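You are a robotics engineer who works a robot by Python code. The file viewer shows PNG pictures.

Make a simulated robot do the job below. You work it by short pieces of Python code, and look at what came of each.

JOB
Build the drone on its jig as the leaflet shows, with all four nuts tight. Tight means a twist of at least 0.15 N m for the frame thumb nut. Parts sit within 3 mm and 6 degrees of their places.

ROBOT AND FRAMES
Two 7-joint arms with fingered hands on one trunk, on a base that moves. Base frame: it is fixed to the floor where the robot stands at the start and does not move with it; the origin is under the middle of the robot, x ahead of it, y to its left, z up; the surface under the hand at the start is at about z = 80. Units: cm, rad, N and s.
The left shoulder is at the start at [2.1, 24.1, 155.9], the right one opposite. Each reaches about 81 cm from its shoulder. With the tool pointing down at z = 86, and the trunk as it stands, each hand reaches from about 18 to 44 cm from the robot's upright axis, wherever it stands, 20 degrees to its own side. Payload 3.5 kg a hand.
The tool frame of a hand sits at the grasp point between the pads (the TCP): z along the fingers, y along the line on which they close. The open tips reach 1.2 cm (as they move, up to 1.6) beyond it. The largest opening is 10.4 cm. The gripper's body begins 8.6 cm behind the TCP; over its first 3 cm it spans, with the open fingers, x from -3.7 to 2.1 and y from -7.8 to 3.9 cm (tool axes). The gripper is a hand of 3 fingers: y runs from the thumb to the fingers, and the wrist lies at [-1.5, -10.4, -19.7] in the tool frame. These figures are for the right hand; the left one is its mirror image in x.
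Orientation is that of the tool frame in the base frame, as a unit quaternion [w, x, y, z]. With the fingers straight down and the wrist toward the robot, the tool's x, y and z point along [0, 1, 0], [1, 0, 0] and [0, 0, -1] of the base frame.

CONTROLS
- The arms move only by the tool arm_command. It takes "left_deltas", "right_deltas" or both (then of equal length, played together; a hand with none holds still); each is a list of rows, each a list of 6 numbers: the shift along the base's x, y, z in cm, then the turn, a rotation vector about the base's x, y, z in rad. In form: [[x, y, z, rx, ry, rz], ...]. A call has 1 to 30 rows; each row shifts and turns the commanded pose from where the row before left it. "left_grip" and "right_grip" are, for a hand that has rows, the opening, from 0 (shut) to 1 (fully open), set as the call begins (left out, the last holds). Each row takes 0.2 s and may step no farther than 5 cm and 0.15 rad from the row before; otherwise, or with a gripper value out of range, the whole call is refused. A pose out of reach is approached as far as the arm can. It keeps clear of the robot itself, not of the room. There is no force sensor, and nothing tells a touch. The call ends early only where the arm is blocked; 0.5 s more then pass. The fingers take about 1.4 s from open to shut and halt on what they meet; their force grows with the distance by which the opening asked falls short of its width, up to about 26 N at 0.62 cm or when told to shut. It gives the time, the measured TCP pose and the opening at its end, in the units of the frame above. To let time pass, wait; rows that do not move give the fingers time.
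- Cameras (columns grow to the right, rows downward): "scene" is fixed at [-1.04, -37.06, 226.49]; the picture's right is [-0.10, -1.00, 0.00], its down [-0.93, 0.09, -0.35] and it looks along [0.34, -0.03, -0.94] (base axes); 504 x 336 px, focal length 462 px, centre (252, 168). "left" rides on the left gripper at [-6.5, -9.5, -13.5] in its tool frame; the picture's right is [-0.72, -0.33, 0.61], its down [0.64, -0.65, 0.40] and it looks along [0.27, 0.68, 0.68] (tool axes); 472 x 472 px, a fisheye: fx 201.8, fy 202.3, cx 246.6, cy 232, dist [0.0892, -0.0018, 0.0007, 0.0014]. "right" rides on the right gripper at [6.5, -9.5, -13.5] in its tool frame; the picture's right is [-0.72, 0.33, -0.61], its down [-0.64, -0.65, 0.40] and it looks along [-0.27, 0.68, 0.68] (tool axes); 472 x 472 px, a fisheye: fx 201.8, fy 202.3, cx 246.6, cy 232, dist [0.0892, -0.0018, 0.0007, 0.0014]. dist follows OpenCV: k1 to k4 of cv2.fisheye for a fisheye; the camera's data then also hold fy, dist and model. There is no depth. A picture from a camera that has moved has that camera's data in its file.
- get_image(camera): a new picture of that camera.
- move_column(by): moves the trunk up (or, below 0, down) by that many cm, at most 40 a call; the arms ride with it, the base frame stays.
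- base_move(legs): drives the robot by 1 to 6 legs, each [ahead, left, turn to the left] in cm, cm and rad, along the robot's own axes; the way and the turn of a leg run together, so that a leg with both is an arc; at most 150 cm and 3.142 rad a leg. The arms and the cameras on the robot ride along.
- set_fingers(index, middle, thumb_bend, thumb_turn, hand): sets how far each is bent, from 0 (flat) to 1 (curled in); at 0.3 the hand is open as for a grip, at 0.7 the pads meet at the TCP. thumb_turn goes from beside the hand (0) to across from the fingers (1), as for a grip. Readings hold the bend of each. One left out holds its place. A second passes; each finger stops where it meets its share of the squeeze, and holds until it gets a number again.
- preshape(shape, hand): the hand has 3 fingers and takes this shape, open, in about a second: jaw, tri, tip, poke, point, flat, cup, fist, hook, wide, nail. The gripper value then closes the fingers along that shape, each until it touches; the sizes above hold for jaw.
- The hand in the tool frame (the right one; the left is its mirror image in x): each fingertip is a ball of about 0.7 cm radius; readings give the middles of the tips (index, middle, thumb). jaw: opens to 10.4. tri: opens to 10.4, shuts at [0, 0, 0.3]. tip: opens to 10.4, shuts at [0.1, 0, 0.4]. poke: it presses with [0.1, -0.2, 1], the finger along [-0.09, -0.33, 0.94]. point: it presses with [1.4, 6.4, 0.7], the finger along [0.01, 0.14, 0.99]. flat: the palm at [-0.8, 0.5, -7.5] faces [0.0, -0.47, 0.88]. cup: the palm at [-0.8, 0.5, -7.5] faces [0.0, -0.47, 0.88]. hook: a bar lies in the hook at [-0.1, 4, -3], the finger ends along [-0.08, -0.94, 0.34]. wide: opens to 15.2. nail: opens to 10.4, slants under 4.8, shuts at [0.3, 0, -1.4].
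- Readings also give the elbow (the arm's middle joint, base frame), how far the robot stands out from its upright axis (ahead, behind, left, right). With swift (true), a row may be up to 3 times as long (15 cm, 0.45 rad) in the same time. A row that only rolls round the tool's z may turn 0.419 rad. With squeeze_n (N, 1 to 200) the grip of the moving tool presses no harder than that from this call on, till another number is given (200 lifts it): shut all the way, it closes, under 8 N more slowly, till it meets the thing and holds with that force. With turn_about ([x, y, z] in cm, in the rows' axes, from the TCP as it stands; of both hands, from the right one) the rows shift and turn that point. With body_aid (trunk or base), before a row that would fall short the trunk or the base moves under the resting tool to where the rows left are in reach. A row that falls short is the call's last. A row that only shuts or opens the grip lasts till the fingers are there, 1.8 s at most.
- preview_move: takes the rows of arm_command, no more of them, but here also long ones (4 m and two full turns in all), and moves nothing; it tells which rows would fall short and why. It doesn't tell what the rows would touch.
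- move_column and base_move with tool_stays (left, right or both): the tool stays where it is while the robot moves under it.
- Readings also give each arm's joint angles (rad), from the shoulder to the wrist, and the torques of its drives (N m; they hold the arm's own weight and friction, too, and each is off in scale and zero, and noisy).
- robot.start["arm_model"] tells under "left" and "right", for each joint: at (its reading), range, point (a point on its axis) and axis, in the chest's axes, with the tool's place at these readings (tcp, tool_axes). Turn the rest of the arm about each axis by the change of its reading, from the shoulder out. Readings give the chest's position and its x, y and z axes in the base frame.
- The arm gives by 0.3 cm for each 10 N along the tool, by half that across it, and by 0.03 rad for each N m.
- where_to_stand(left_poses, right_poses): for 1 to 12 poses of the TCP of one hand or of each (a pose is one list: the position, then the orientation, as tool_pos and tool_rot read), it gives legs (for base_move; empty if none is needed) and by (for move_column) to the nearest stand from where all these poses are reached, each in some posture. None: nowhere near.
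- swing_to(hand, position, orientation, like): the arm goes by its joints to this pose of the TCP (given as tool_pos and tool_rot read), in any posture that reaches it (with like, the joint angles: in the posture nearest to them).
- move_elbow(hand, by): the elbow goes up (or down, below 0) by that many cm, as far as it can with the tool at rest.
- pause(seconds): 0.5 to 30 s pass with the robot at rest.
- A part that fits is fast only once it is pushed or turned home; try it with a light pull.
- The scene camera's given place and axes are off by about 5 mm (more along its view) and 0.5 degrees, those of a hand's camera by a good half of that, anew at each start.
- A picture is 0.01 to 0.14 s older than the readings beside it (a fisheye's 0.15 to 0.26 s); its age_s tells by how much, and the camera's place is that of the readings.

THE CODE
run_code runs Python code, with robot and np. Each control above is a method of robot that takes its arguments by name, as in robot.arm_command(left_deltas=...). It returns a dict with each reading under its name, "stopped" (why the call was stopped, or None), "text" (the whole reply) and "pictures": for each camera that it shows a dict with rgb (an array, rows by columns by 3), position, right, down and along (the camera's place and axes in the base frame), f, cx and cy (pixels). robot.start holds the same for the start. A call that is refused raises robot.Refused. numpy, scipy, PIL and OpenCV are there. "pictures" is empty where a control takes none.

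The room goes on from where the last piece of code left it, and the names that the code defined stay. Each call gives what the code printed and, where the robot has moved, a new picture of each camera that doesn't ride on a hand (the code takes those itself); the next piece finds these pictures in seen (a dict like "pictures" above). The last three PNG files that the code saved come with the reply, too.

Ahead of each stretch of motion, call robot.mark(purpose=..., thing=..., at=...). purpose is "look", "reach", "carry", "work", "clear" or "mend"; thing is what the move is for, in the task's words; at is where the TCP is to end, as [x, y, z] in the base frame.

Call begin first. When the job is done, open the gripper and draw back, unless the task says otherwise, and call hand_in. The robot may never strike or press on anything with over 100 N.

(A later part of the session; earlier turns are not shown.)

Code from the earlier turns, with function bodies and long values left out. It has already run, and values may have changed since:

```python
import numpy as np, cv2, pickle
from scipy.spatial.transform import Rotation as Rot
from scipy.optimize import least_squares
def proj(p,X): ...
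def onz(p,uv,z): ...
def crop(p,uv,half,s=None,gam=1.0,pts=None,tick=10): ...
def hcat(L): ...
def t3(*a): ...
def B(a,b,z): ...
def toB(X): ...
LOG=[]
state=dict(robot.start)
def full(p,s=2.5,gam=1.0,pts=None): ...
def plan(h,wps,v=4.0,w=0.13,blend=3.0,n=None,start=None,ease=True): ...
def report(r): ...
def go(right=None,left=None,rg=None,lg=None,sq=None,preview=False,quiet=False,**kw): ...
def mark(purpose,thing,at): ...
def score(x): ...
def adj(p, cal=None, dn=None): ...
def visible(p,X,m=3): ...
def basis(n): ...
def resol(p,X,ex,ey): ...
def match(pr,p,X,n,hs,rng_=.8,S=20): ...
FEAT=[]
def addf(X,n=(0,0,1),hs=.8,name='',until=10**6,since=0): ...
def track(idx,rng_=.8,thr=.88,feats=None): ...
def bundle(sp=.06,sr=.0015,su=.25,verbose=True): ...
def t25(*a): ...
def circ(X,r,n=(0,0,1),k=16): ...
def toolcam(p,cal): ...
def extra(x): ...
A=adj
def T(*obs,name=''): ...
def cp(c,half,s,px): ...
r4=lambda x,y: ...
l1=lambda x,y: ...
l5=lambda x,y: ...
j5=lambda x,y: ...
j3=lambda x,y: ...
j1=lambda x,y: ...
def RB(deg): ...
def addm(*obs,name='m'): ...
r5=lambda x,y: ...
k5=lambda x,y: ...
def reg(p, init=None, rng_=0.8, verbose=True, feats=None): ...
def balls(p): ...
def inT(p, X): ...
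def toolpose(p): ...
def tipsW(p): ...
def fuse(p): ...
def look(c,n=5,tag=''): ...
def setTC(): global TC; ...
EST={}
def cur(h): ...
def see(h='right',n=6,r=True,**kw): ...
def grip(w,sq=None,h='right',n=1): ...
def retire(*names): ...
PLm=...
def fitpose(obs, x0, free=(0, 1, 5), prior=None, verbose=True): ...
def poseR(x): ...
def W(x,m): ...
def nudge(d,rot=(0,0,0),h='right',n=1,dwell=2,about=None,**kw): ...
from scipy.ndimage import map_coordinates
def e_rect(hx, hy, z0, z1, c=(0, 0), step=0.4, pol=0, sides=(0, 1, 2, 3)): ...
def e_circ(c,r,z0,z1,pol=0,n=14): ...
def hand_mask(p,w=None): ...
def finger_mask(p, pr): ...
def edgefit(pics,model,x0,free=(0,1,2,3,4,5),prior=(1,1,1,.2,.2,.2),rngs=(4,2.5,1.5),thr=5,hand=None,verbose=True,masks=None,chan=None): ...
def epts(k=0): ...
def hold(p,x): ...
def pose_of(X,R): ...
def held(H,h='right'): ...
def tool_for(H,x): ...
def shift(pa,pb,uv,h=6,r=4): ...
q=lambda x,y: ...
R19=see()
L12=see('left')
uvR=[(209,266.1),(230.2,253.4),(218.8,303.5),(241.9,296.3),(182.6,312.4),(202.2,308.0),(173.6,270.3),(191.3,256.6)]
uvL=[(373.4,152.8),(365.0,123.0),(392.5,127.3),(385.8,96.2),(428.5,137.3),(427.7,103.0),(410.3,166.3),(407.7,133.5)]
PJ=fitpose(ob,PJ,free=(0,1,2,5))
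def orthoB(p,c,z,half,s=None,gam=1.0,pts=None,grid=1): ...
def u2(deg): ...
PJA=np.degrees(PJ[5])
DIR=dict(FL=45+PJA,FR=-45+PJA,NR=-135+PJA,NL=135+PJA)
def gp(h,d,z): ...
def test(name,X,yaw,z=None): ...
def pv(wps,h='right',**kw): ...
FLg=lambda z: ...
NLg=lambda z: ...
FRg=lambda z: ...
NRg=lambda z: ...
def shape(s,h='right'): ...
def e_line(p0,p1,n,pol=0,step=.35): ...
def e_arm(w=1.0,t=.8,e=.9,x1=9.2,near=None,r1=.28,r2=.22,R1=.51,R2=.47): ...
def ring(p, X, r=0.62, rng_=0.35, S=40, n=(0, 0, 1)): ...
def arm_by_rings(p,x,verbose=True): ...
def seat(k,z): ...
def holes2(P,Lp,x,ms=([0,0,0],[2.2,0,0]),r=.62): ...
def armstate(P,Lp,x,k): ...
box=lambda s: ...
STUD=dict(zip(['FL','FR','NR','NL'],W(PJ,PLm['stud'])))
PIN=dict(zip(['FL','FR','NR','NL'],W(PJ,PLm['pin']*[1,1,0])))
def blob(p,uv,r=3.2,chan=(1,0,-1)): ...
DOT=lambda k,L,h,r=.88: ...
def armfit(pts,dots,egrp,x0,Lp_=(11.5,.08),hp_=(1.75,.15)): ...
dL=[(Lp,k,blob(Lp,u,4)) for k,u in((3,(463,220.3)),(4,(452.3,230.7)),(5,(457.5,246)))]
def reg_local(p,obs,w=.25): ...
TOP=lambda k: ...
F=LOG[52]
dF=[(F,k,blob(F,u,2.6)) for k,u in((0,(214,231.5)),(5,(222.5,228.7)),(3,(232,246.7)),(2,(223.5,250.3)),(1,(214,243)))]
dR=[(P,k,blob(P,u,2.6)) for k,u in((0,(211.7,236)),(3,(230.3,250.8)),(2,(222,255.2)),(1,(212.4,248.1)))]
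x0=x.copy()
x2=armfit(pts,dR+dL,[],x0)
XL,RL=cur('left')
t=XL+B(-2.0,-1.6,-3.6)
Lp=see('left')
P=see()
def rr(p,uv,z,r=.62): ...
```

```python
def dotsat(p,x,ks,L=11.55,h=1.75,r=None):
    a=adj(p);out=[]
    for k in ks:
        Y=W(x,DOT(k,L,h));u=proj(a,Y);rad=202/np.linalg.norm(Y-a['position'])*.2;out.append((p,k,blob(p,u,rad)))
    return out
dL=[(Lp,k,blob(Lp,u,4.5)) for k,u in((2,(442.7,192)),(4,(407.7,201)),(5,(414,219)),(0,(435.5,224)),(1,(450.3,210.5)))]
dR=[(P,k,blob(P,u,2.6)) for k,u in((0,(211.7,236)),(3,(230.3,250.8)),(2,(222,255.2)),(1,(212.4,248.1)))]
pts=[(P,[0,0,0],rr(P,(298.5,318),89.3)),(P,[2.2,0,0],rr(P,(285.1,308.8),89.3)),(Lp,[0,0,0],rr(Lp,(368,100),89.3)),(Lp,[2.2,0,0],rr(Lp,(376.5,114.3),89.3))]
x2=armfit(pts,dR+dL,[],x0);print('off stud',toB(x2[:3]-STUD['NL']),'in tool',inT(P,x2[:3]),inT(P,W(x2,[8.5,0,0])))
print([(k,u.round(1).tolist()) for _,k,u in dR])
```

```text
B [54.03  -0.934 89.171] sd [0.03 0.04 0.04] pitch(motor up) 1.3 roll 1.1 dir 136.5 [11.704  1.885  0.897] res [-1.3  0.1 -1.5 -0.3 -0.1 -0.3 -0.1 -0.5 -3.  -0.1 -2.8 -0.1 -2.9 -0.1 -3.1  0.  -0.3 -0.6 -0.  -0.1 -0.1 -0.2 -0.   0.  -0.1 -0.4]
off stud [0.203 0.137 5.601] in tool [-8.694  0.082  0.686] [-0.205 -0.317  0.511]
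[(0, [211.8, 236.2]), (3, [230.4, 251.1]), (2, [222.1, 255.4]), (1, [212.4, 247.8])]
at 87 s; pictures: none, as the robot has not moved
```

```python
for k in(0,1,2):
    addm((P,[u for _,kk,u in dR if kk==k][0]),(Lp,[u for _,kk,u in dL if kk==k][0]),name='dot')
addm((P,pts[0][2]),(Lp,pts[2][2]),name='h');addm((P,pts[1][2]),(Lp,pts[3][2]),name='h')
addm((LOG[54],(230.5,251.1)),(LOG[55],(463.1,220.3)),name='dot')
for i,j in((39,40),(41,42)):
    for Y in([58.835,-5.895,89.384],[60.407,-7.47,89.403]) if i==39 else([58.645,-5.923,89.346],[60.227,-7.493,89.355]):
        addm((LOG[i],ring(LOG[i],B(*Y))),(LOG[j],ring(LOG[j],B(*Y))),name='h')
for i in (43,44,45,46,47,48,50):
    for f in FEAT:f['obs'].pop(i,None)
bundle(.05,.0012);setTC()
print([[ (proj(A(LOG[i]),f['X'])-u).round(1).tolist() for i,u in f['obs'].items()] for f in FEAT if f['name'] in('dot','h')])
```

```text
left [ 0.045  0.278 -0.147] [ 0.11  -0.165  0.28 ] sd [0.071 0.053 0.085] [0.05  0.056 0.041]
right [0.139 0.375 0.768] [-0.02   0.089  0.105] sd [0.069 0.05  0.08 ] [0.045 0.046 0.036]
scene [ 0.237 -0.127  1.128] [-0.172 -0.288  0.335] sd [0.196 0.261 0.147] [0.096 0.072 0.039]
0 scene 64 med 0.06 [0. 0. 0.] [0. 0. 0.]
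1 left 64 med 0.04 [ 0.021 -0.021  0.004] [-0.029 -0.016  0.05 ]
2 right 74 med 0.03 [-0.051 -0.04  -0.019] [-0.02   0.053  0.07 ]
3 left 74 med 0.05 [ 0.044 -0.063 -0.02 ] [ 0.086 -0.034  0.083]
4 right 80 med 0.03 [-0.002 -0.077 -0.049] [ 0.062 -0.029  0.048]
5 left 58 med 0.04 [ 0.142  0.012 -0.062] [0.01  0.093 0.04 ]
6 right 82 med 0.04 [-0.044  0.012 -0.01 ] [0.023 0.068 0.047]
7 right 88 med 0.03 [-0.009 -0.03   0.038] [ 0.067 -0.016  0.066]
8 left 28 med 0.07 [0.01  0.042 0.066] [-0.161  0.267 -0.134]
9 left 33 med 0.06 [0.183 0.048 0.04 ] [ 0.084 -0.044  0.021]
10 left 53 med 0.04 [ 0.009  0.011 -0.017] [-0.003 -0.01  -0.038]
11 right 67 med 0.05 [ 0.107  0.061 -0.035] [0.015 0.274 0.351]
12 scene 59 med 0.04 [0. 0. 0.] [0. 0. 0.]
13 right 79 med 0.05 [-0.097 -0.123  0.143] [-0.008 -0.096 -1.319]
16 right 65 med 0.03 [ 0.036 -0.031 -0.007] [ 0.052 -0.037 -0.064]
17 left 44 med 0.03 [-0.021  0.023 -0.01 ] [-0.001 -0.005 -0.027]
18 right 63 med 0.04 [-0.055  0.032 -0.059] [ 0.065  0.044 -0.042]
19 right 60 med 0.04 [-0.043  0.016 -0.035] [ 0.008  0.035 -0.089]
20 right 39 med 0.03 [-0.03  -0.029 -0.008] [-0.025  0.001 -0.001]
21 left 43 med 0.03 [-0.01   0.    -0.006] [ 0.006 -0.009 -0.028]
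22 right 63 med 0.03 [ 0.048  0.084 -0.007] [ 0.002  0.055 -0.036]
24 right 59 med 0.03 [-0.003 -0.012  0.022] [ 0.024 -0.066 -0.009]
25 right 57 med 0.03 [-0.026 -0.039  0.013] [0.004 0.004 0.004]
28 right 41 med 0.03 [ 0.036 -0.118  0.051] [-0.107  0.052 -0.091]
32 right 37 med 0.04 [ 0.039 -0.006  0.011] [-0.014  0.023 -0.017]
34 right 37 med 0.04 [-0.011  0.001 -0.004] [ 0.048  0.023 -0.005]
35 left 41 med 0.03 [-0.019  0.025 -0.009] [ 0.011 -0.016 -0.018]
36 right 12 med 0.06 [ 0.005 -0.003  0.044] [-0.048 -0.001  0.107]
39 right 56 med 0.03 [-0.031  0.055 -0.069] [-0.077  0.014  0.181]
40 left 43 med 0.03 [-0.011  0.016 -0.002] [ 0.014 -0.001 -0.01 ]
41 right 56 med 0.04 [0.037 0.015 0.054] [-0.014 -0.005 -0.036]
42 left 43 med 0.03 [-0.018  0.017  0.003] [ 0.011  0.    -0.01 ]
49 right 54 med 0.03 [ 0.044  0.059 -0.011] [ 0.04   0.016 -0.005]
54 right 20 med 0.06 [ 0.022 -0.01   0.018] [-0.054 -0.107 -0.025]
55 left 43 med 0.03 [-0.033 -0.008  0.007] [ 0.029 -0.004 -0.015]
56 left 48 med 0.05 [ 0.036 -0.018  0.018] [-0.04   0.003  0.039]
57 right 25 med 0.04 [ 0.024  0.028 -0.037] [-0.023 -0.015 -0.011]
[[[0.0, 0.0], [0.0, 0.0]], [[-0.1, -0.0], [-0.0, -0.1]], [[-0.2, -0.0], [-0.0, -0.1]], [[0.1, -0.0], [0.0, 0.1]], [[0.0, -0.0], [0.0, 0.0]], [[-0.2, -0.1], [-0.0, -0.1]], [[-0.1, 0.0], [-0.1, -0.0]], [[-0.1, 0.0], [-0.1, -0.0]], [[-0.1, 0.1], [-0.2, -0.1]], [[-0.0, 0.0], [-0.1, -0.0]]]
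at 87 s; pictures: none, as the robot has not moved
```

```python
def reg(p,init=None,rng_=.6,verbose=False,feats=None):
    p['dn']=np.zeros(6)
    for rg,thr in((rng_,.85),(.3,.88)):
        F=[f for f in (feats or FEAT) if 'ref' in f and len(f['obs'])>=3 and f['since']<=p['i']<=f['until']]
        track([p['i']],rg,thr,F);F=[f for f in F if p['i'] in f['obs']]
        if len(F)<3:
            for f in F:f['obs'].pop(p['i'])
            p['dn']=np.zeros(6);print('few features',len(F));return p
        X=np.array([f['X'] for f in F]);U=np.array([f['obs'][p['i']] for f in F])
        s=least_squares(lambda d:np.r_[((proj(adj(p,dn=d),X)-U)/.25).ravel(),d[:3]/.05,d[3:]/.0012],p['dn'],loss='soft_l1',f_scale=2);p['dn']=s.x
    e=np.median(abs(proj(adj(p),X)-U))
    if verbose or e>.12 or abs(s.x[:3]).max()>.15:print('reg',p['i'],len(F),'med %.2f'%e,p['dn'][:3],np.degrees(p['dn'][3:]))
    return p
def setPJ(x):
    global PJ,STUD,PIN,PJA,DIR
    PJ=x;K=['FL','FR','NR','NL'];STUD=dict(zip(K,W(PJ,PLm['stud'])));PIN=dict(zip(K,W(PJ,PLm['pin']*[1,1,0])));PJA=np.degrees(PJ[5]);DIR=dict(FL=45+PJA,FR=-45+PJA,NR=-135+PJA,NL=135+PJA)
ms=[s+[0,0,h] for s in PLm['stud'] for h in (-.08,4.72)]
ob=[(R19,m,u) for m,u in zip(ms,uvR)]+[(L12,m,u) for m,u in zip(ms,uvL)]
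ob+=[(P,ms[5],(303,362.4)),(P,ms[4],(271.6,361.6)),(P,ms[6],(259.9,324.9)),(Lp,ms[4],(404.9,117.8)),(Lp,ms[5],(397.6,77.4))]
setPJ(fitpose(ob,PJ,free=(0,1,2,5)));STOP=PJ[2]+4.72
x2=armfit(pts,dR+dL,[],x0);print('off stud',toB(x2[:3]-STUD['NL']),DIR['NL'],'in tool',inT(P,x2[:3]),inT(P,W(x2,[8.5,0,0])))
```

```text
B [56.209 -3.494 83.561] tilt [0. 0.] yaw -0.49 res [ 0.1 -0.2 -0.   0.1 -0.3 -0.2  0.2  0.6 -0.3 -0.  -0.6 -0.3 -0.3 -0.2 -1.2  0.5  0.3  0.4  0.  -0.2 -0.1  0.2 -0.  -0.2 -0.1  0.2 -0.4 -0.2 -0.3  0.1 -0.1
 -0.3  1.2  0.2  0.7  0.1  0.8  0.2 -0.3  0.1  0.1  0.4]
B [53.971 -0.915 89.285] sd [0.02 0.04 0.04] pitch(motor up) 1.8 roll 0.5 dir 136.4 [11.646  1.87   0.885] res [ 0.1  0.   0.  -0.4  0.1  0.1  0.1 -0.1 -0.  -0.1 -0.1 -0.  -0.1  0.  -0.1  0.1 -0.2 -0.2  0.1  0.  -0.  -0.1  0.   0.2 -0.1 -0.1]
off stud [0.141 0.159 5.724] 134.50806241297943 in tool [-8.732  0.104  0.555] [-0.246 -0.309  0.298]
at 87 s; pictures: none, as the robot has not moved
```

```python
EST['right']=(state['time_s'],*toolpose(P));H=hold(P,x2)
def moveobj(H,xt,n=2,dwell=2,**kw):
    X,R=cur('right');Xg,Rg=tool_for(H,xt);return nudge(Xg-X,Rot.from_matrix(Rg@R.T).as_rotvec(),n=n,dwell=dwell,**kw)
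def arm_now(P,Lp,H,k,kR=(0,1,2,3),kL=(0,1,2,4,5),rR=(0,1),rL=(0,1)):
    x=held(H);ms=[[0,0,0],[2.2,0,0]]
    pts=[(P,ms[i],ring(P,W(x,ms[i]))) for i in rR]+[(Lp,ms[i],ring(Lp,W(x,ms[i]))) for i in rL]
    x=armfit(pts,dotsat(P,x,kR,11.65,1.87)+dotsat(Lp,x,kL,11.65,1.87),[],x,(11.65,.03),(1.87,.03));print('off stud',toB(x[:3]-STUD[k]),'dir err %.1f'%((np.degrees(x[5])-DIR[k]+180)%360-180),'in tool',inT(P,x[:3]));return x
mark('carry','black arm',NLg(84.7))
moveobj(H,seat('NL',89.3))
P=see();Lp=see('left');x=arm_now(P,Lp,H,'NL');H=hold(P,x)
```

```text
B [53.889 -1.141 89.344] sd [0.02 0.03 0.03] pitch(motor up) -0.4 roll 0.5 dir 135.0 [11.679  1.876  0.896] res [-0.4 -0.1 -0.4 -0.5  0.1 -0.2 -0.  -0.4 -1.1 -0.2 -1.1 -0.  -1.  -0.  -1.  -0.  -0.2 -0.1 -0.  -0.6 -0.3 -0.5  0.  -0.2  0.1  0.1]
off stud [ 0.059 -0.067  5.783] dir err 0.5 in tool [-8.741  0.13   0.629]
at 88 s; pictures: scene
```

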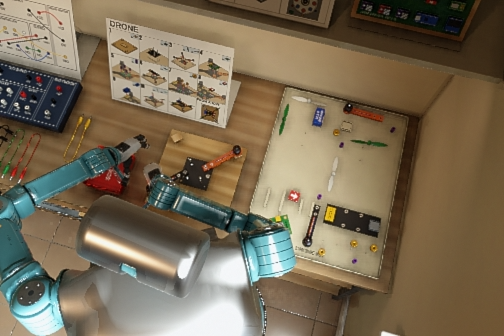

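```python
def jointfit(obs,x0,prior=(1,1,1,.06,.06,.2),sflo=.06,verbose=True,egrp=()):
    # obs: (picture, model point, pixel); the right picture's place may float a little
    PP={id(o[0]):adj(o[0]) for o in obs};x0=np.array(x0,float)
    def res(v):
        x=v[:6];R=poseR(x);r=[proj(PP[id(p)],x[:3]+R@np.array(m,float)-(v[6:9] if p['cam']=='right' else 0))-uv for p,m,uv in obs]
        return np.concatenate([np.ravel(r)]+[.5*((proj(a,x[:3]+Pm@R.T-(v[6:9] if a['cam']=='right' else 0))-U)*N).sum(1) for a,Pm,U,N in egrp]+[.2*v[6:9]/sflo,.2*(x-x0)/np.array(prior)])
    s=least_squares(res,np.r_[x0,0,0,0],loss='soft_l1',f_scale=.3);x=s.x[:6];R=poseR(x)
    for p in {id(o[0]):o[0] for o in obs if o[0]['cam']=='right'}.values():
        p['dn']=p.get('dn',np.zeros(6))+np.r_[s.x[6:9],0,0,0]
        if p is LOG[-1] or p is LOG[-2]:EST['right']=(state['time_s'],*toolpose(p))
    if verbose:print('B',toB(x[:3]),'x-axis up %.1f y-axis up %.1f dir %.1f'%(np.degrees(R[2,0]),np.degrees(R[2,1]),np.degrees(x[5])),'float',s.x[6:].round(2),'res',res(s.x)[:2*len(obs)].round(1))
    return x
LM,HM=11.65,1.87
def arm_now(P,Lp,H,k,kR=(0,1,2,3),kL=(0,1,2,4,5),rR=(0,1),rL=(0,1),x=None):
    x=held(H) if x is None else x;ms=[[0,0,0],[2.2,0,0]]
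    ob=[(P,ms[i],ring(P,W(x,ms[i]))) for i in rR]+[(Lp,ms[i],ring(Lp,W(x,ms[i]))) for i in rL]+[(p,DOT(kk,LM,HM,.89),u) for p,kk,u in dotsat(P,x,kR,LM,HM)+dotsat(Lp,x,kL,LM,HM)]
    x=jointfit(ob,x);print('off stud',toB(x[:3]-STUD[k]),'dir err %.1f'%((np.degrees(x[5])-DIR[k]+180)%360-180),'in tool',inT(P,x[:3]));return x
x=arm_now(P,Lp,H,'NL',x=x);H=hold(P,x)
```

```text
B [53.834 -1.068 89.375] x-axis up -0.2 y-axis up -0.3 dir 134.8 float [ 0.    0.1  -0.03] res [-0.   0.1  0.  -0.4  0.1  0.1 -0.  -0.1  0.  -0.1 -0.   0.1 -0.1  0.1  0.   0.1 -0.2  0.2  0.1 -0.1 -0.2 -0.1  0.1 -0.2  0.1  0.2]
off stud [0.004 0.006 5.814] dir err 0.3 in tool [-8.745  0.1    0.572]
at 88 s; pictures: none, as the robot has not moved
```

```python
P0=P
nudge([0,0,-1.3],n=4)
P=see();Lp=see('left');x=arm_now(P,Lp,H,'NL',rR=(1,),rL=(1,))
hcat([crop(A(P),(285,320),35,gam=.6),crop(A(Lp),(385,120),35,gam=.6)]).save('a.png')
```

```text
B [53.476 -1.048 88.282] x-axis up -1.8 y-axis up -0.7 dir 133.1 float [0.04 0.14 0.07] res [ 0.3 -0.1  0.2  0.1 -8.3  2.8  0.5 -0.7  0.  -0.1 -0.2  0.   0.3  0.   0.6 -0.1 -0.3 14.2 -0.2 -0.1 -0.1 -0.5]
off stud [-0.354  0.026  4.721] dir err -1.4 in tool [-8.544 -0.203  0.446]
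at 89 s; pictures: scene, a.png
```

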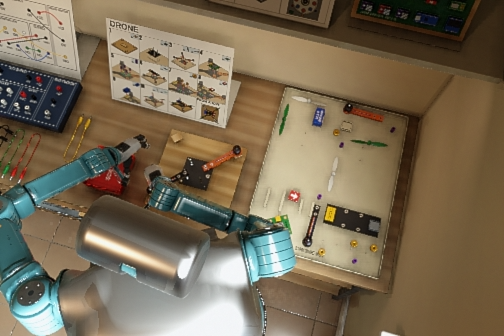

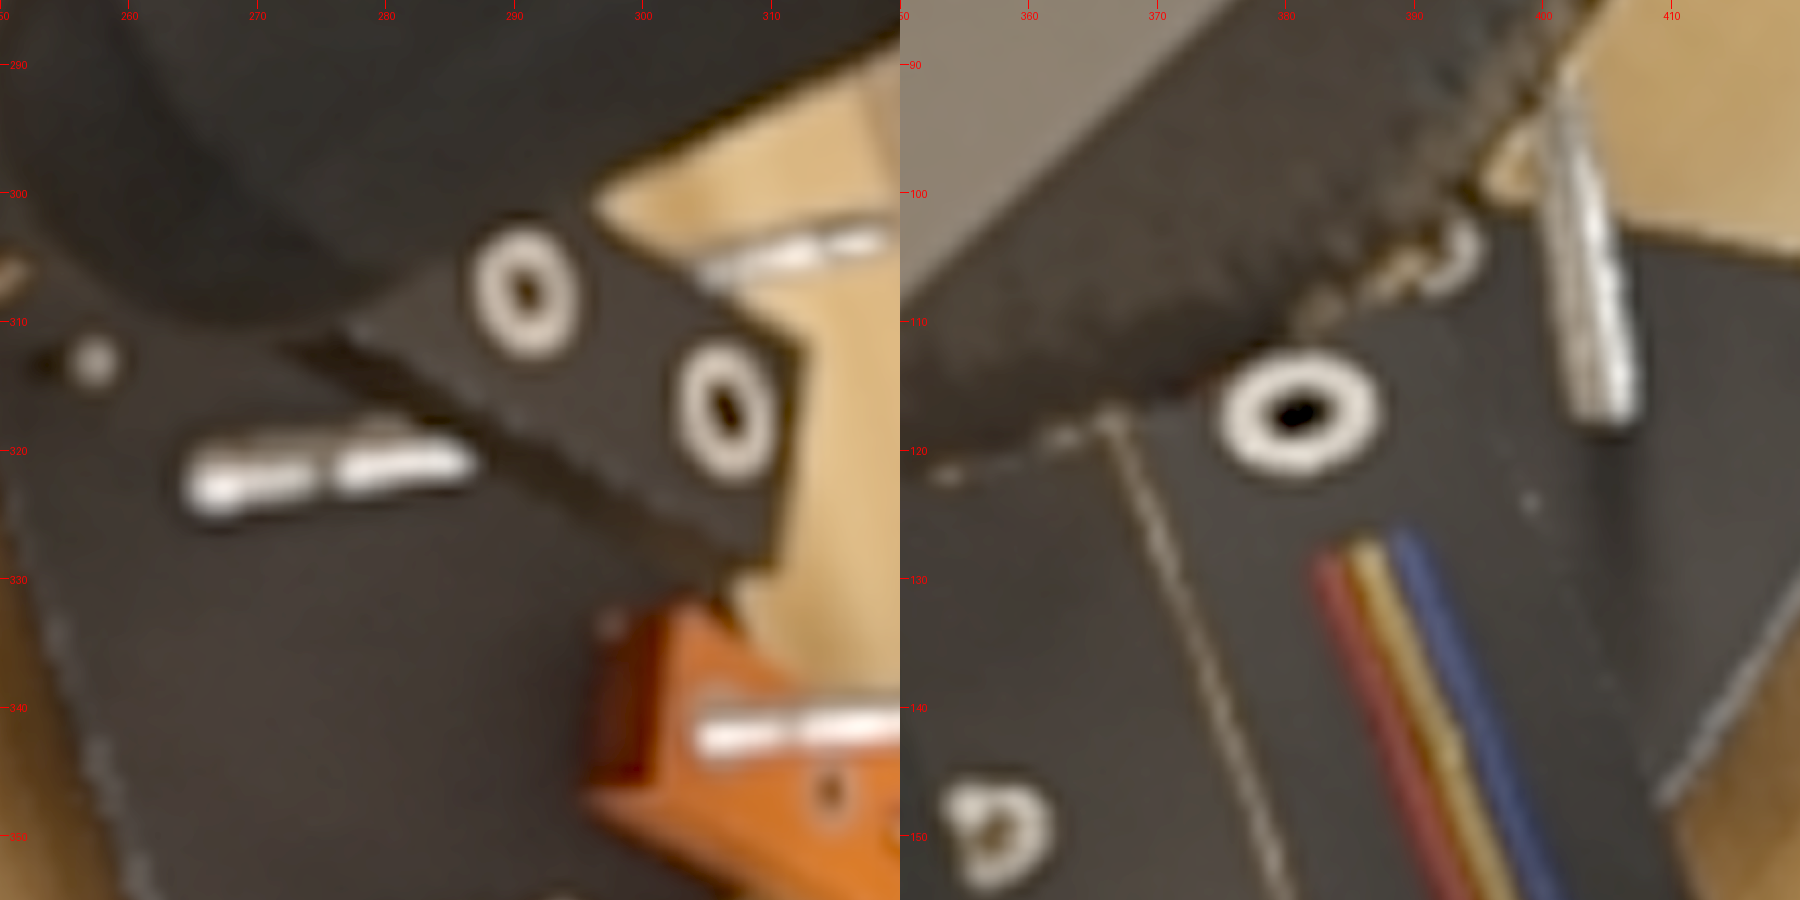

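```python
P['dn']=np.zeros(6);reg(P,verbose=True)
hcat([crop(A(P),(250,285),72,gam=.6),crop(A(Lp),(410,175),72,gam=.6)]).save('a.png')
h1=T((P,rr(P,(291,307.8),89)),(Lp,rr(Lp,(381,117),89)),name='hole1')
print(toB(cur('right')[0]),toB(toolpose(P0)[0]),toB(toolpose(P)[0]))
```

```text
reg 60 17 med 0.04 [ 0.015  0.012 -0.028] [ 0.003  0.068 -0.002]
hole1 [52.21   0.437 88.856] [[-0.2, -0.0], [-0.1, -0.2]]
[47.937  5.473 88.43 ] [47.874  5.353 89.652] [47.943  5.331 88.355]
at 89 s; pictures: a.png
```

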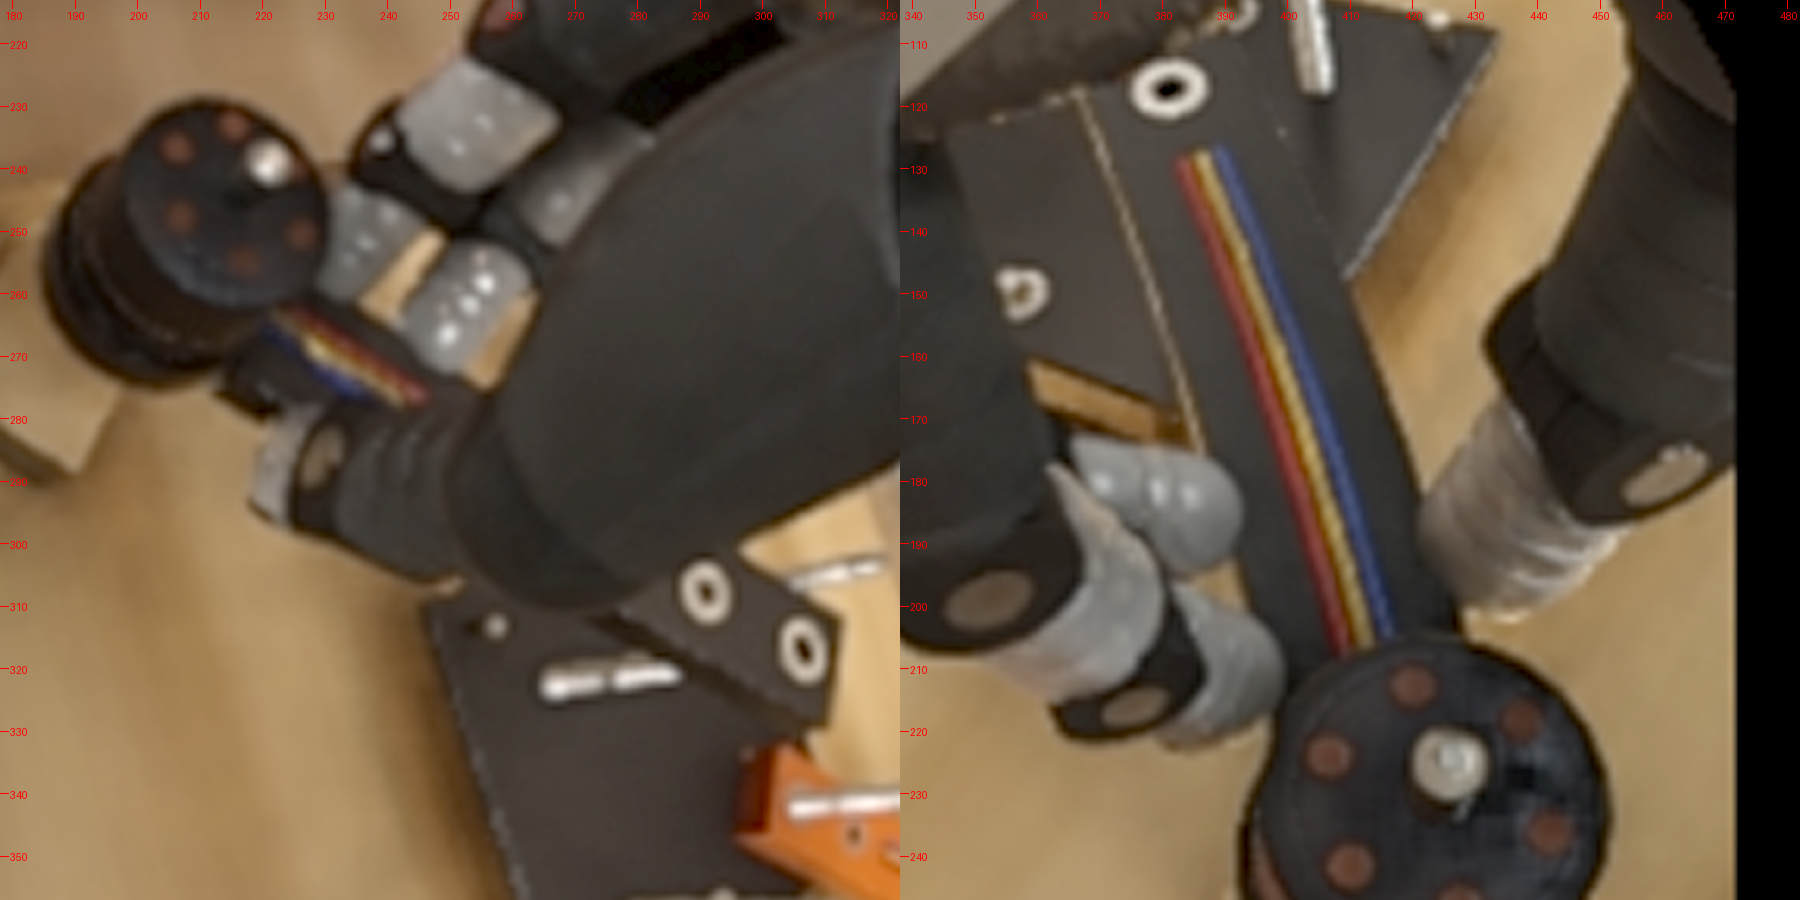

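```python
ob=[(P,[0,0,0],rr(P,(306.5,317),89.1)),(P,[2.2,0,0],rr(P,(291,307.8),88.9)),(Lp,[2.2,0,0],rr(Lp,(381,117),88.9))]
ob+=[(P,DOT(k,LM,HM,.89),blob(P,u,2.6)) for k,u in((0,(206.3,236.7)),(3,(226,250.2)),(2,(217.3,254.7)),(1,(207,247.7)))]+[(Lp,DOT(k,LM,HM,.89),blob(Lp,u,4.2)) for k,u in((3,(420,212.7)),(2,(437.3,218)),(1,(442,236.5)),(5,(410,241.7)),(4,(406.5,224)))]
x=jointfit(ob,x,prior=(1,1,1,.3,.3,.3));print('top',toB(x[:3]-STUD['NL']),'bottom',toB(W(x,[0,0,-.8])-STUD['NL']),inT(P,x[:3]),inT(P,W(x,[8.5,0,0])))
def edges(k,zs):
    out=[]
    for z in zs:
        Y=np.r_[STUD[k][:2],z];out.append(Y)
    return out
def cylpts(p,k,zs,r=.25):
    a=A(p);d=STUD[k]-a['position'];n=np.cross(d,[0,0,1]);n/=np.linalg.norm(n);return [np.r_[STUD[k][:2],z]+s*r*n for z in zs for s in(-1,1)]
zs=np.arange(83.6,88.4,.78)
hcat([crop(A(P),(285,330),34,gam=.5,pts=cylpts(P,'NL',zs)+cylpts(P,'FR',zs)+cylpts(P,'FL',zs),tick=4),crop(A(L12),(405,140),34,gam=.6,pts=cylpts(L12,'NL',zs)+cylpts(L12,'NR',zs),tick=4)]).save('a.png')
```

```text
B [53.686 -1.097 89.152] x-axis up -7.2 y-axis up -0.4 dir 133.9 float [-0.02  0.05 -0.01] res [-0.1  0.   0.1 -0.   0.  -0.  -0.  -0.1 -0.1 -0.1  0.1  0.1  0.   0.1 -0.1 -0.2  0.1  0.1 -0.1 -0.   0.2 -0.1 -0.1  0.1]
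top [-0.144 -0.023  5.591] bottom [-0.07  -0.092  4.797] [-8.695  0.021 -0.504] [-0.236 -0.314  0.263]
at 89 s; pictures: a.png
```

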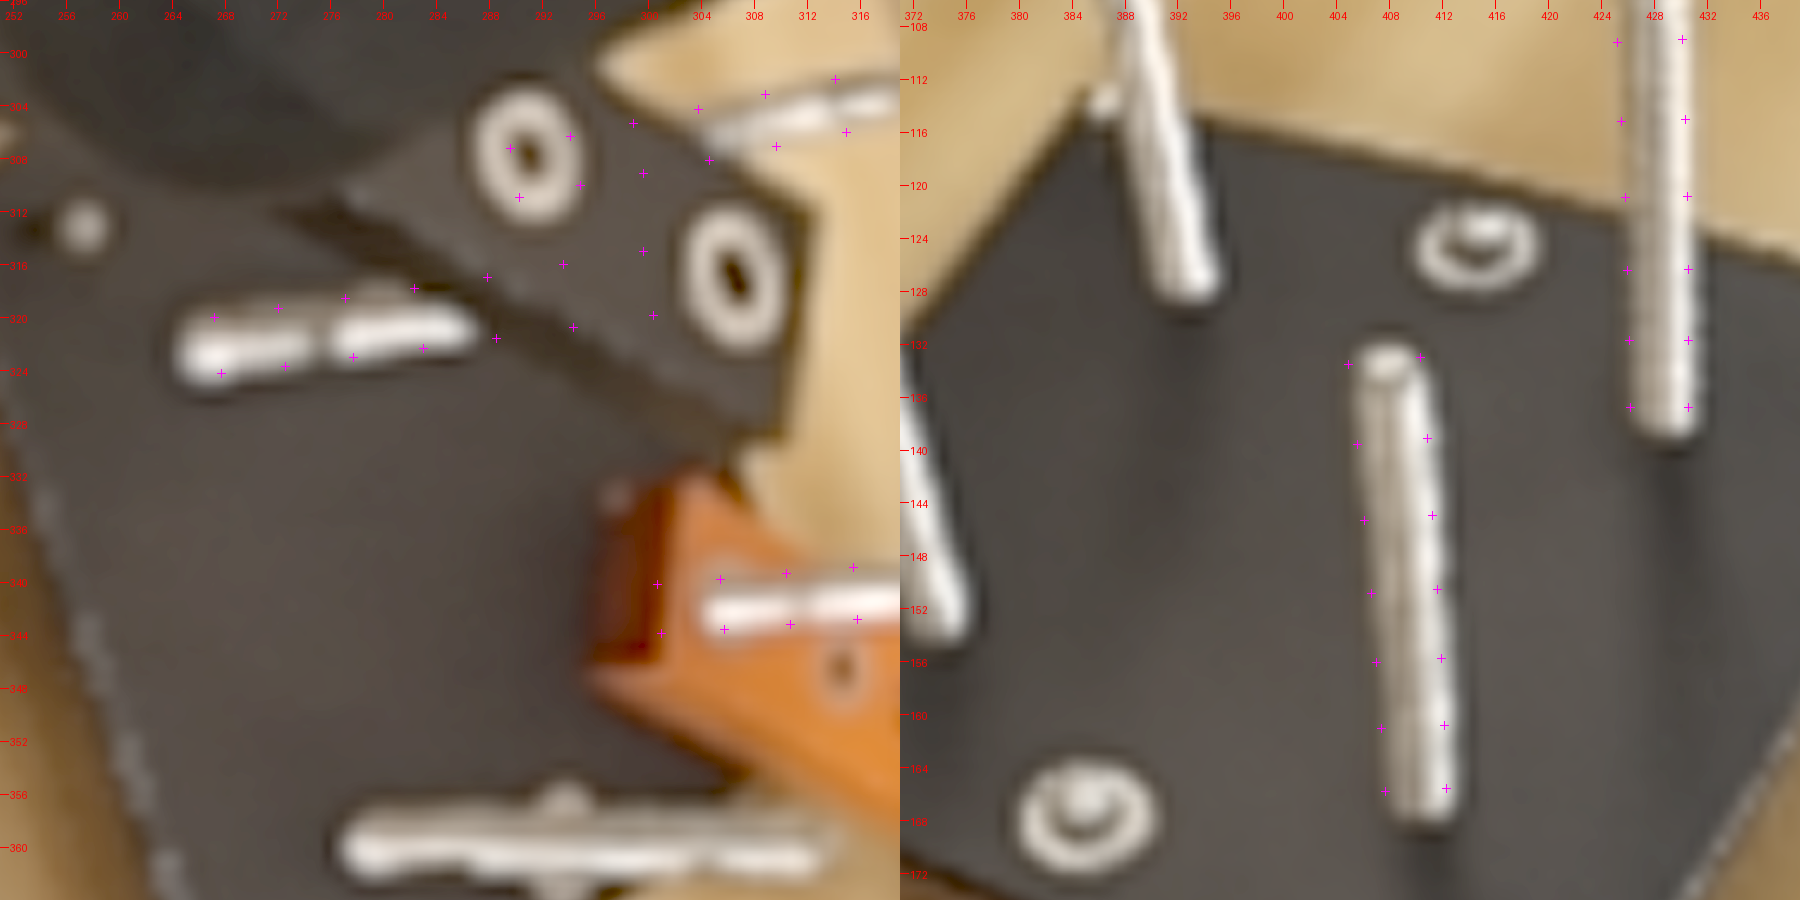

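```python
def stud_off(p,k,z0,z1,base=None,verbose=True):
    # sideways offset (cm) of a stud's outline from its model, across the line of sight
    a=A(p);b=STUD[k] if base is None else base;d=b-a['position'];n=np.cross(d,[0,0,1]);n/=np.linalg.norm(n)
    s=np.arange(-.6,.601,.02);zs=np.linspace(z0,z1,25)
    X=np.r_[b[:2],0]+zs[:,None,None]*np.array([0,0,1.])+s[None,:,None]*n;uv=proj(a,X)
    V=np.stack([map_coordinates(a['rgb'][...,c],[uv[...,1],uv[...,0]],order=3) for c in range(3)],-1).mean(0)
    G=np.linalg.norm(np.gradient(V,axis=0),axis=1)
    def pk(lo,hi):
        m=np.where((s>=lo)&(s<=hi))[0];j=m[G[m].argmax()];return s[j]+.01*(G[j-1]-G[j+1])/(G[j-1]-2*G[j]+G[j+1]),G[j]
    (l,gl),(r,gr)=pk(-.42,-.14),pk(.14,.42)
    if verbose:print(p['i'],k,'across az %.0f'%np.degrees(np.arctan2(*toB(n)[1::-1])),'off %.3f width %.2f'%((l+r)/2,r-l),'g %.0f %.0f'%(gl,gr))
    return n,(l+r)/2,r-l
for p,L in((L12,[('NL',84,87.8),('NR',84,85.3),('FL',84,86),('FR',84,85.2)]),(R19,[('NL',84,86.5),('NR',84,87.5),('FL',84,85.7),('FR',84,85.7)]),(LOG[50],[('NL',84,87.8),('NR',84,85.3),('FL',84,86)]),(LOG[56],[('NR',84,85.5)]),(Lp,[('NR',84,85.5)]),(LOG[57],[('NL',84,86.3),('NR',84,85.3)]),(P,[('NL',84,85.8),('NR',84,85.3)])):
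    for k,z0,z1 in L:stud_off(p,k,z0,z1)
```

```text
35 NL across az -151 off 0.042 width 0.49 g 15 39
35 NR across az -158 off 0.032 width 0.47 g 14 42
35 FL across az -138 off 0.005 width 0.50 g 17 36
35 FR across az -146 off 0.007 width 0.51 g 17 40
34 NL across az -61 off 0.097 width 0.24 g 23 31
34 NR across az -91 off 0.013 width 0.49 g 10 36
34 FL across az -71 off 0.061 width 0.33 g 22 27
34 FR across az -91 off 0.162 width 0.21 g 17 31
50 NL across az -151 off 0.048 width 0.50 g 19 42
50 NR across az -158 off 0.034 width 0.47 g 17 42
50 FL across az -138 off -0.005 width 0.50 g 18 37
56 NR across az -151 off 0.014 width 0.46 g 18 36
61 NR across az -151 off 0.015 width 0.47 g 18 39
57 NL across az -105 off -0.048 width 0.56 g 13 28
57 NR across az -119 off -0.014 width 0.52 g 10 32
60 NL across az -106 off -0.038 width 0.49 g 10 25
60 NR across az -120 off -0.030 width 0.48 g 12 26
at 89 s; pictures: none, as the robot has not moved
```

```python
EST['right']=(state['time_s'],*toolpose(P));H=hold(P,x)
mark('mend','black arm',NLg(84.7))
t=seat('NL',89.3);t[:3]+=B(-0.06,0.04,0)
moveobj(H,t,n=3)
P=see();Lp=see('left');x=arm_now(P,Lp,H,'NL',kL=(1,2,4,5),rL=(1,));H=hold(P,x)
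def true_off(P,Lp,Y,k,zR=(84,86),viaL=None,dL=0):
    n1,o1,_=stud_off(P,k,*zR);n2,o2,_=stud_off(Lp,viaL or k,84,85.4);o2+=dL
    d=np.linalg.solve(np.array([n1[:2],n2[:2]]),[o1,o2]);e=Y[:2]-STUD[k][:2]-d;print('stud shift',toB(d),'hole - stud',toB(e));return np.r_[e,0]
e=true_off(P,Lp,W(x,[0,0,-.8]),'NL',viaL='NR',dL=.013);stud_off(P,'NR',84,85.3)
hcat([crop(A(P),(285,320),35,gam=.6),crop(A(Lp),(385,120),35,gam=.6)]).save('a.png')
```

```text
B [53.985 -1.055 89.089] x-axis up 2.8 y-axis up -0.8 dir 135.1 float [-0.02  0.08 -0.04] res [ 0.8 -0.2 -2.4 -0.   0.4  0.1 -0.4  0.2 -0.3  0.4  0.2 -0.1  0.5 -0.4  0.1  0.3 -0.1 -0.3 -0.1 -0.7 -0.   0.2]
off stud [0.155 0.019 5.528] dir err 0.6 in tool [-8.834  0.074 -0.289]
62 NL across az -103 off -0.136 width 0.64 g 10 21
63 NR across az -151 off 0.050 width 0.47 g 17 39
stud shift [-0.174  0.181] hole - stud [ 0.308 -0.127]
62 NR across az -118 off -0.002 width 0.46 g 10 28
at 90 s; pictures: scene, a.png
```

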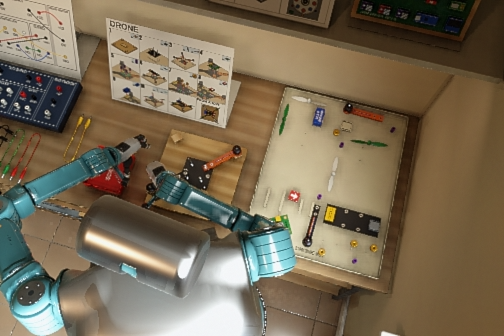

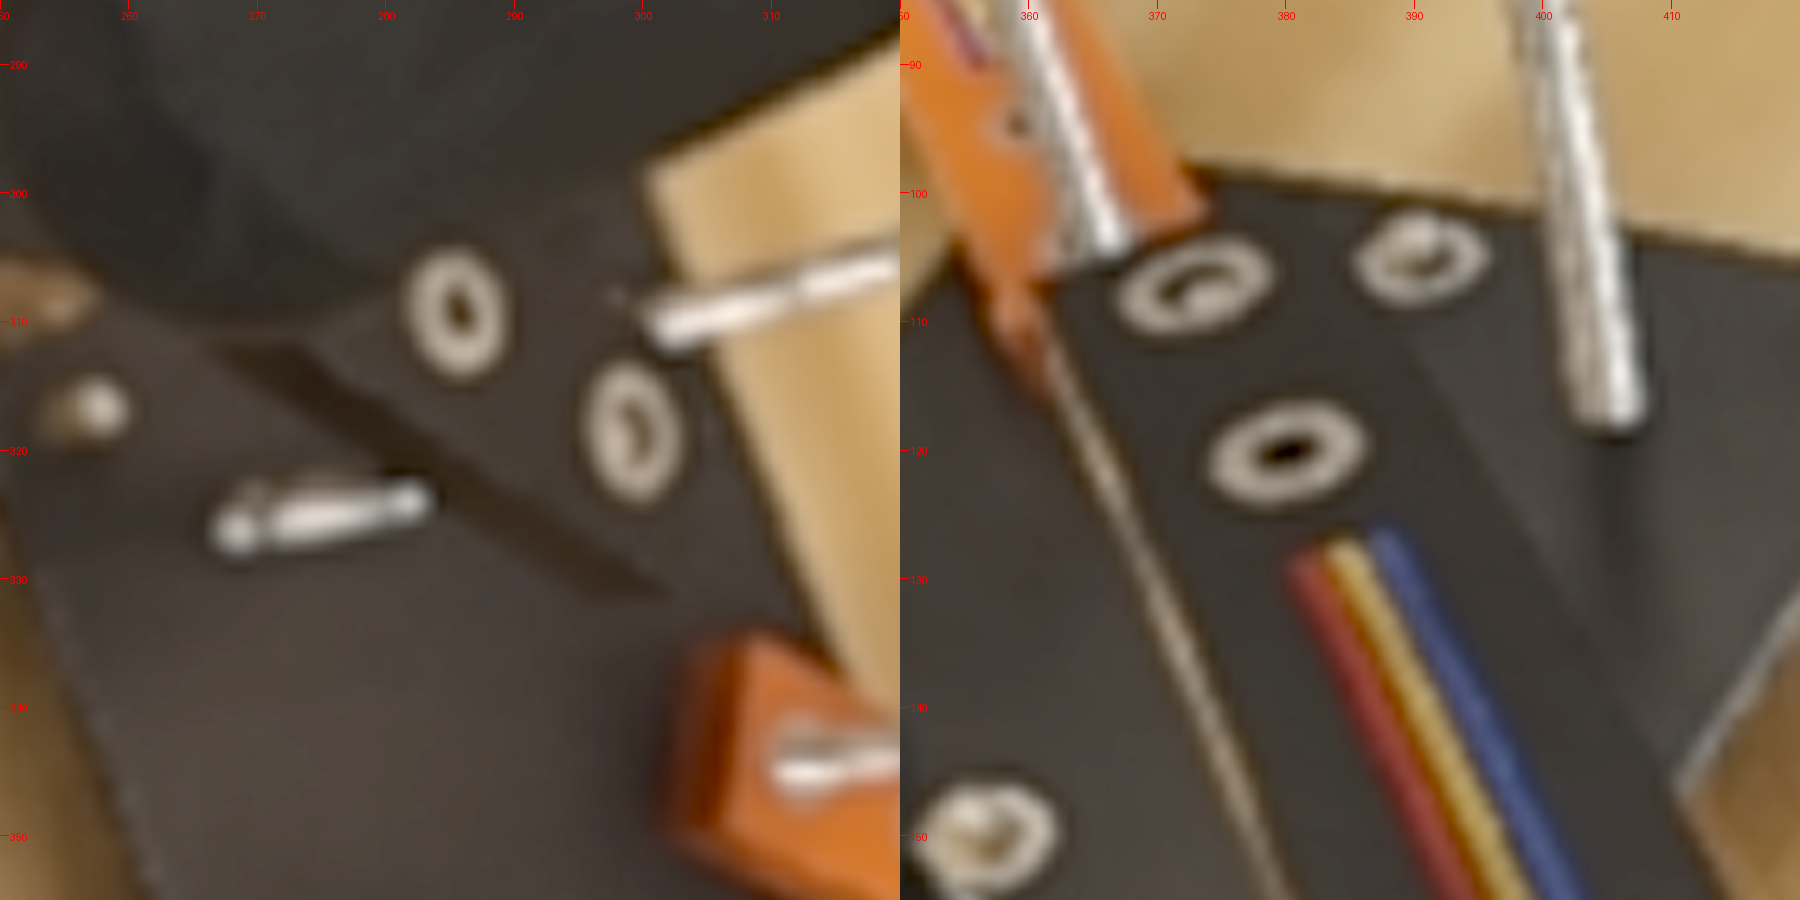

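```python
P['dn']=np.zeros(6);reg(P);EST['right']=(state['time_s'],*toolpose(P))
H0=hold(LOG[58],np.r_[B(53.834,-1.068,89.375),0,0,np.radians(134.8)])
x=held(H0)
ob=[(P,[0,0,0],rr(P,(299.2,318.6),88.4)),(P,[2.2,0,0],rr(P,(285.3,309.3),88.6)),(Lp,[2.2,0,0],rr(Lp,(380,120.2),88.6)),(Lp,[0,0,0],(372.9,107.2))]
ob+=[(p,DOT(kk,LM,HM,.89),u) for p,kk,u in dotsat(P,x,(0,1,2,3),LM,HM)+dotsat(Lp,x,(1,2,4,5),LM,HM)]
x=jointfit(ob,x,prior=(1,1,1,.3,.3,.3));print('top',toB(x[:3]-STUD['NL']),'mid',toB(W(x,[0,0,-.4])-STUD['NL']),inT(P,x[:3]),inT(P,W(x,[8.5,0,0])),H0[0]);H=hold(P,x)
```

```text
B [53.816 -1.01  88.393] x-axis up 6.2 y-axis up 0.4 dir 134.9 float [-0.05  0.07 -0.02] res [-0.   0.1  0.1 -0.1  0.  -0.1  0.1  0.1 -0.1 -0.  -0.1  0.2  0.  -0.  -0.  -0.1  0.1 -0.1 -0.2  0.1  0.  -0.1 -0.1  0.1]
top [-0.014  0.064  4.832] mid [-0.047  0.092  4.434] [-8.75   0.016  0.441] [-0.258 -0.314  0.31 ] [-8.745  0.1    0.573]
at 90 s; pictures: none, as the robot has not moved
```

```python
OFF=B(-0.05,0.05,0)
t=seat('NL',88.3);t[:3]+=OFF
moveobj(H,t,n=3,dwell=1)
P=see();Lp=see('left');x=arm_now(P,Lp,H,'NL',kL=(1,2,4,5),rR=(1,),rL=(1,));H=hold(P,x)
hcat([crop(A(P),(285,320),35,gam=.6),crop(A(Lp),(385,120),35,gam=.6)]).save('a.png')
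```

```text
reg 64 16 med 0.12 [ 0.018 -0.058 -0.152] [ 0.827  0.289 -0.171]
B [53.751 -0.99  88.218] x-axis up 1.4 y-axis up -0.7 dir 134.4 float [-0.03  0.13  0.2 ] res [ 0.1  0.1  0.   0.1 -0.1 -0.3 -0.1  0.1  0.1  0.   0.  -0.  -0.2  0.2 -0.4 -0.4  0.2 -0.1  0.3  0.1]
off stud [-0.079  0.084  4.657] dir err -0.1 in tool [-8.712 -0.025  0.404]
at 91 s; pictures: scene, a.png
```

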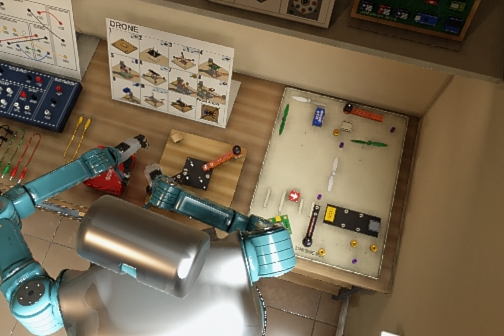

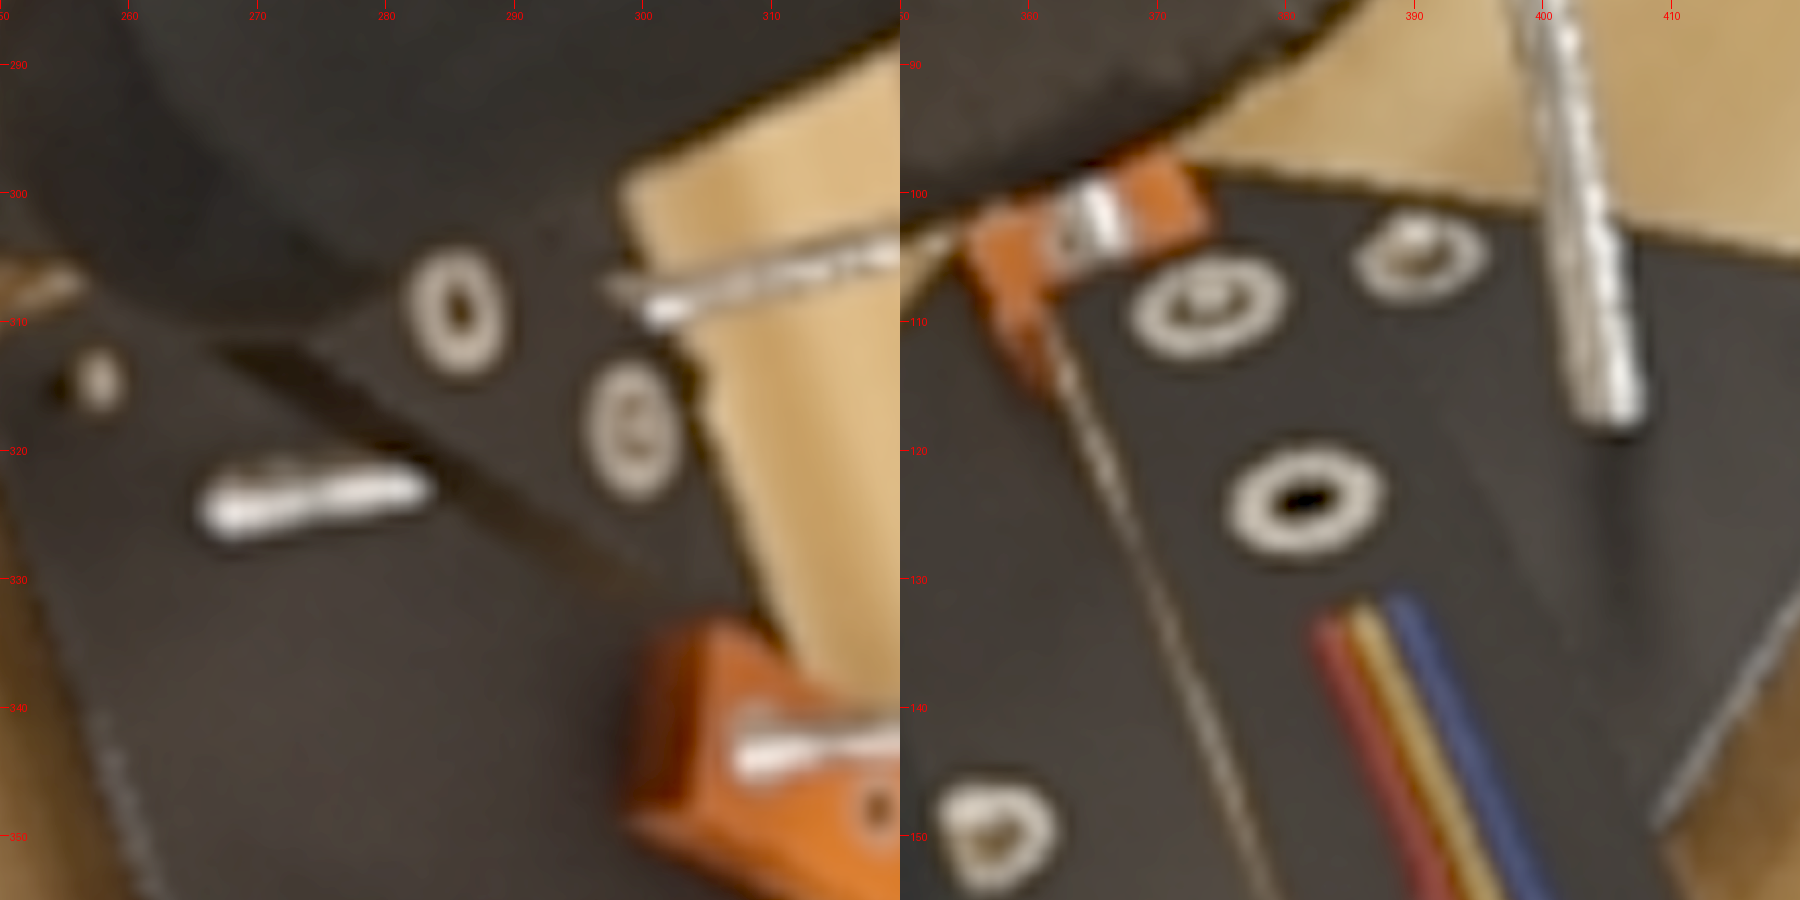

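```python
P0=P
nudge([0,0,-2.85],n=7)
P=see();Lp=see('left');x=held(H)
print([shift(P0,P,u,4) for u in[(285.3,309.3),(212,236),(222,255)]],toB(x[:3]-STUD['NL']),toB(W(x,[2.2,0,0])-PIN['NL']))
hcat([crop(A(P),(275,300),55,gam=.6),crop(A(Lp),(410,180),70,gam=.6)]).save('a.png')
```

```text
[array([0.14, 0.75]), array([-0.61, -0.2 ]), array([-0.64,  0.07])] [-0.025  0.038  1.919] [-0.023  0.031  1.939]
at 93 s; pictures: scene, a.png
```

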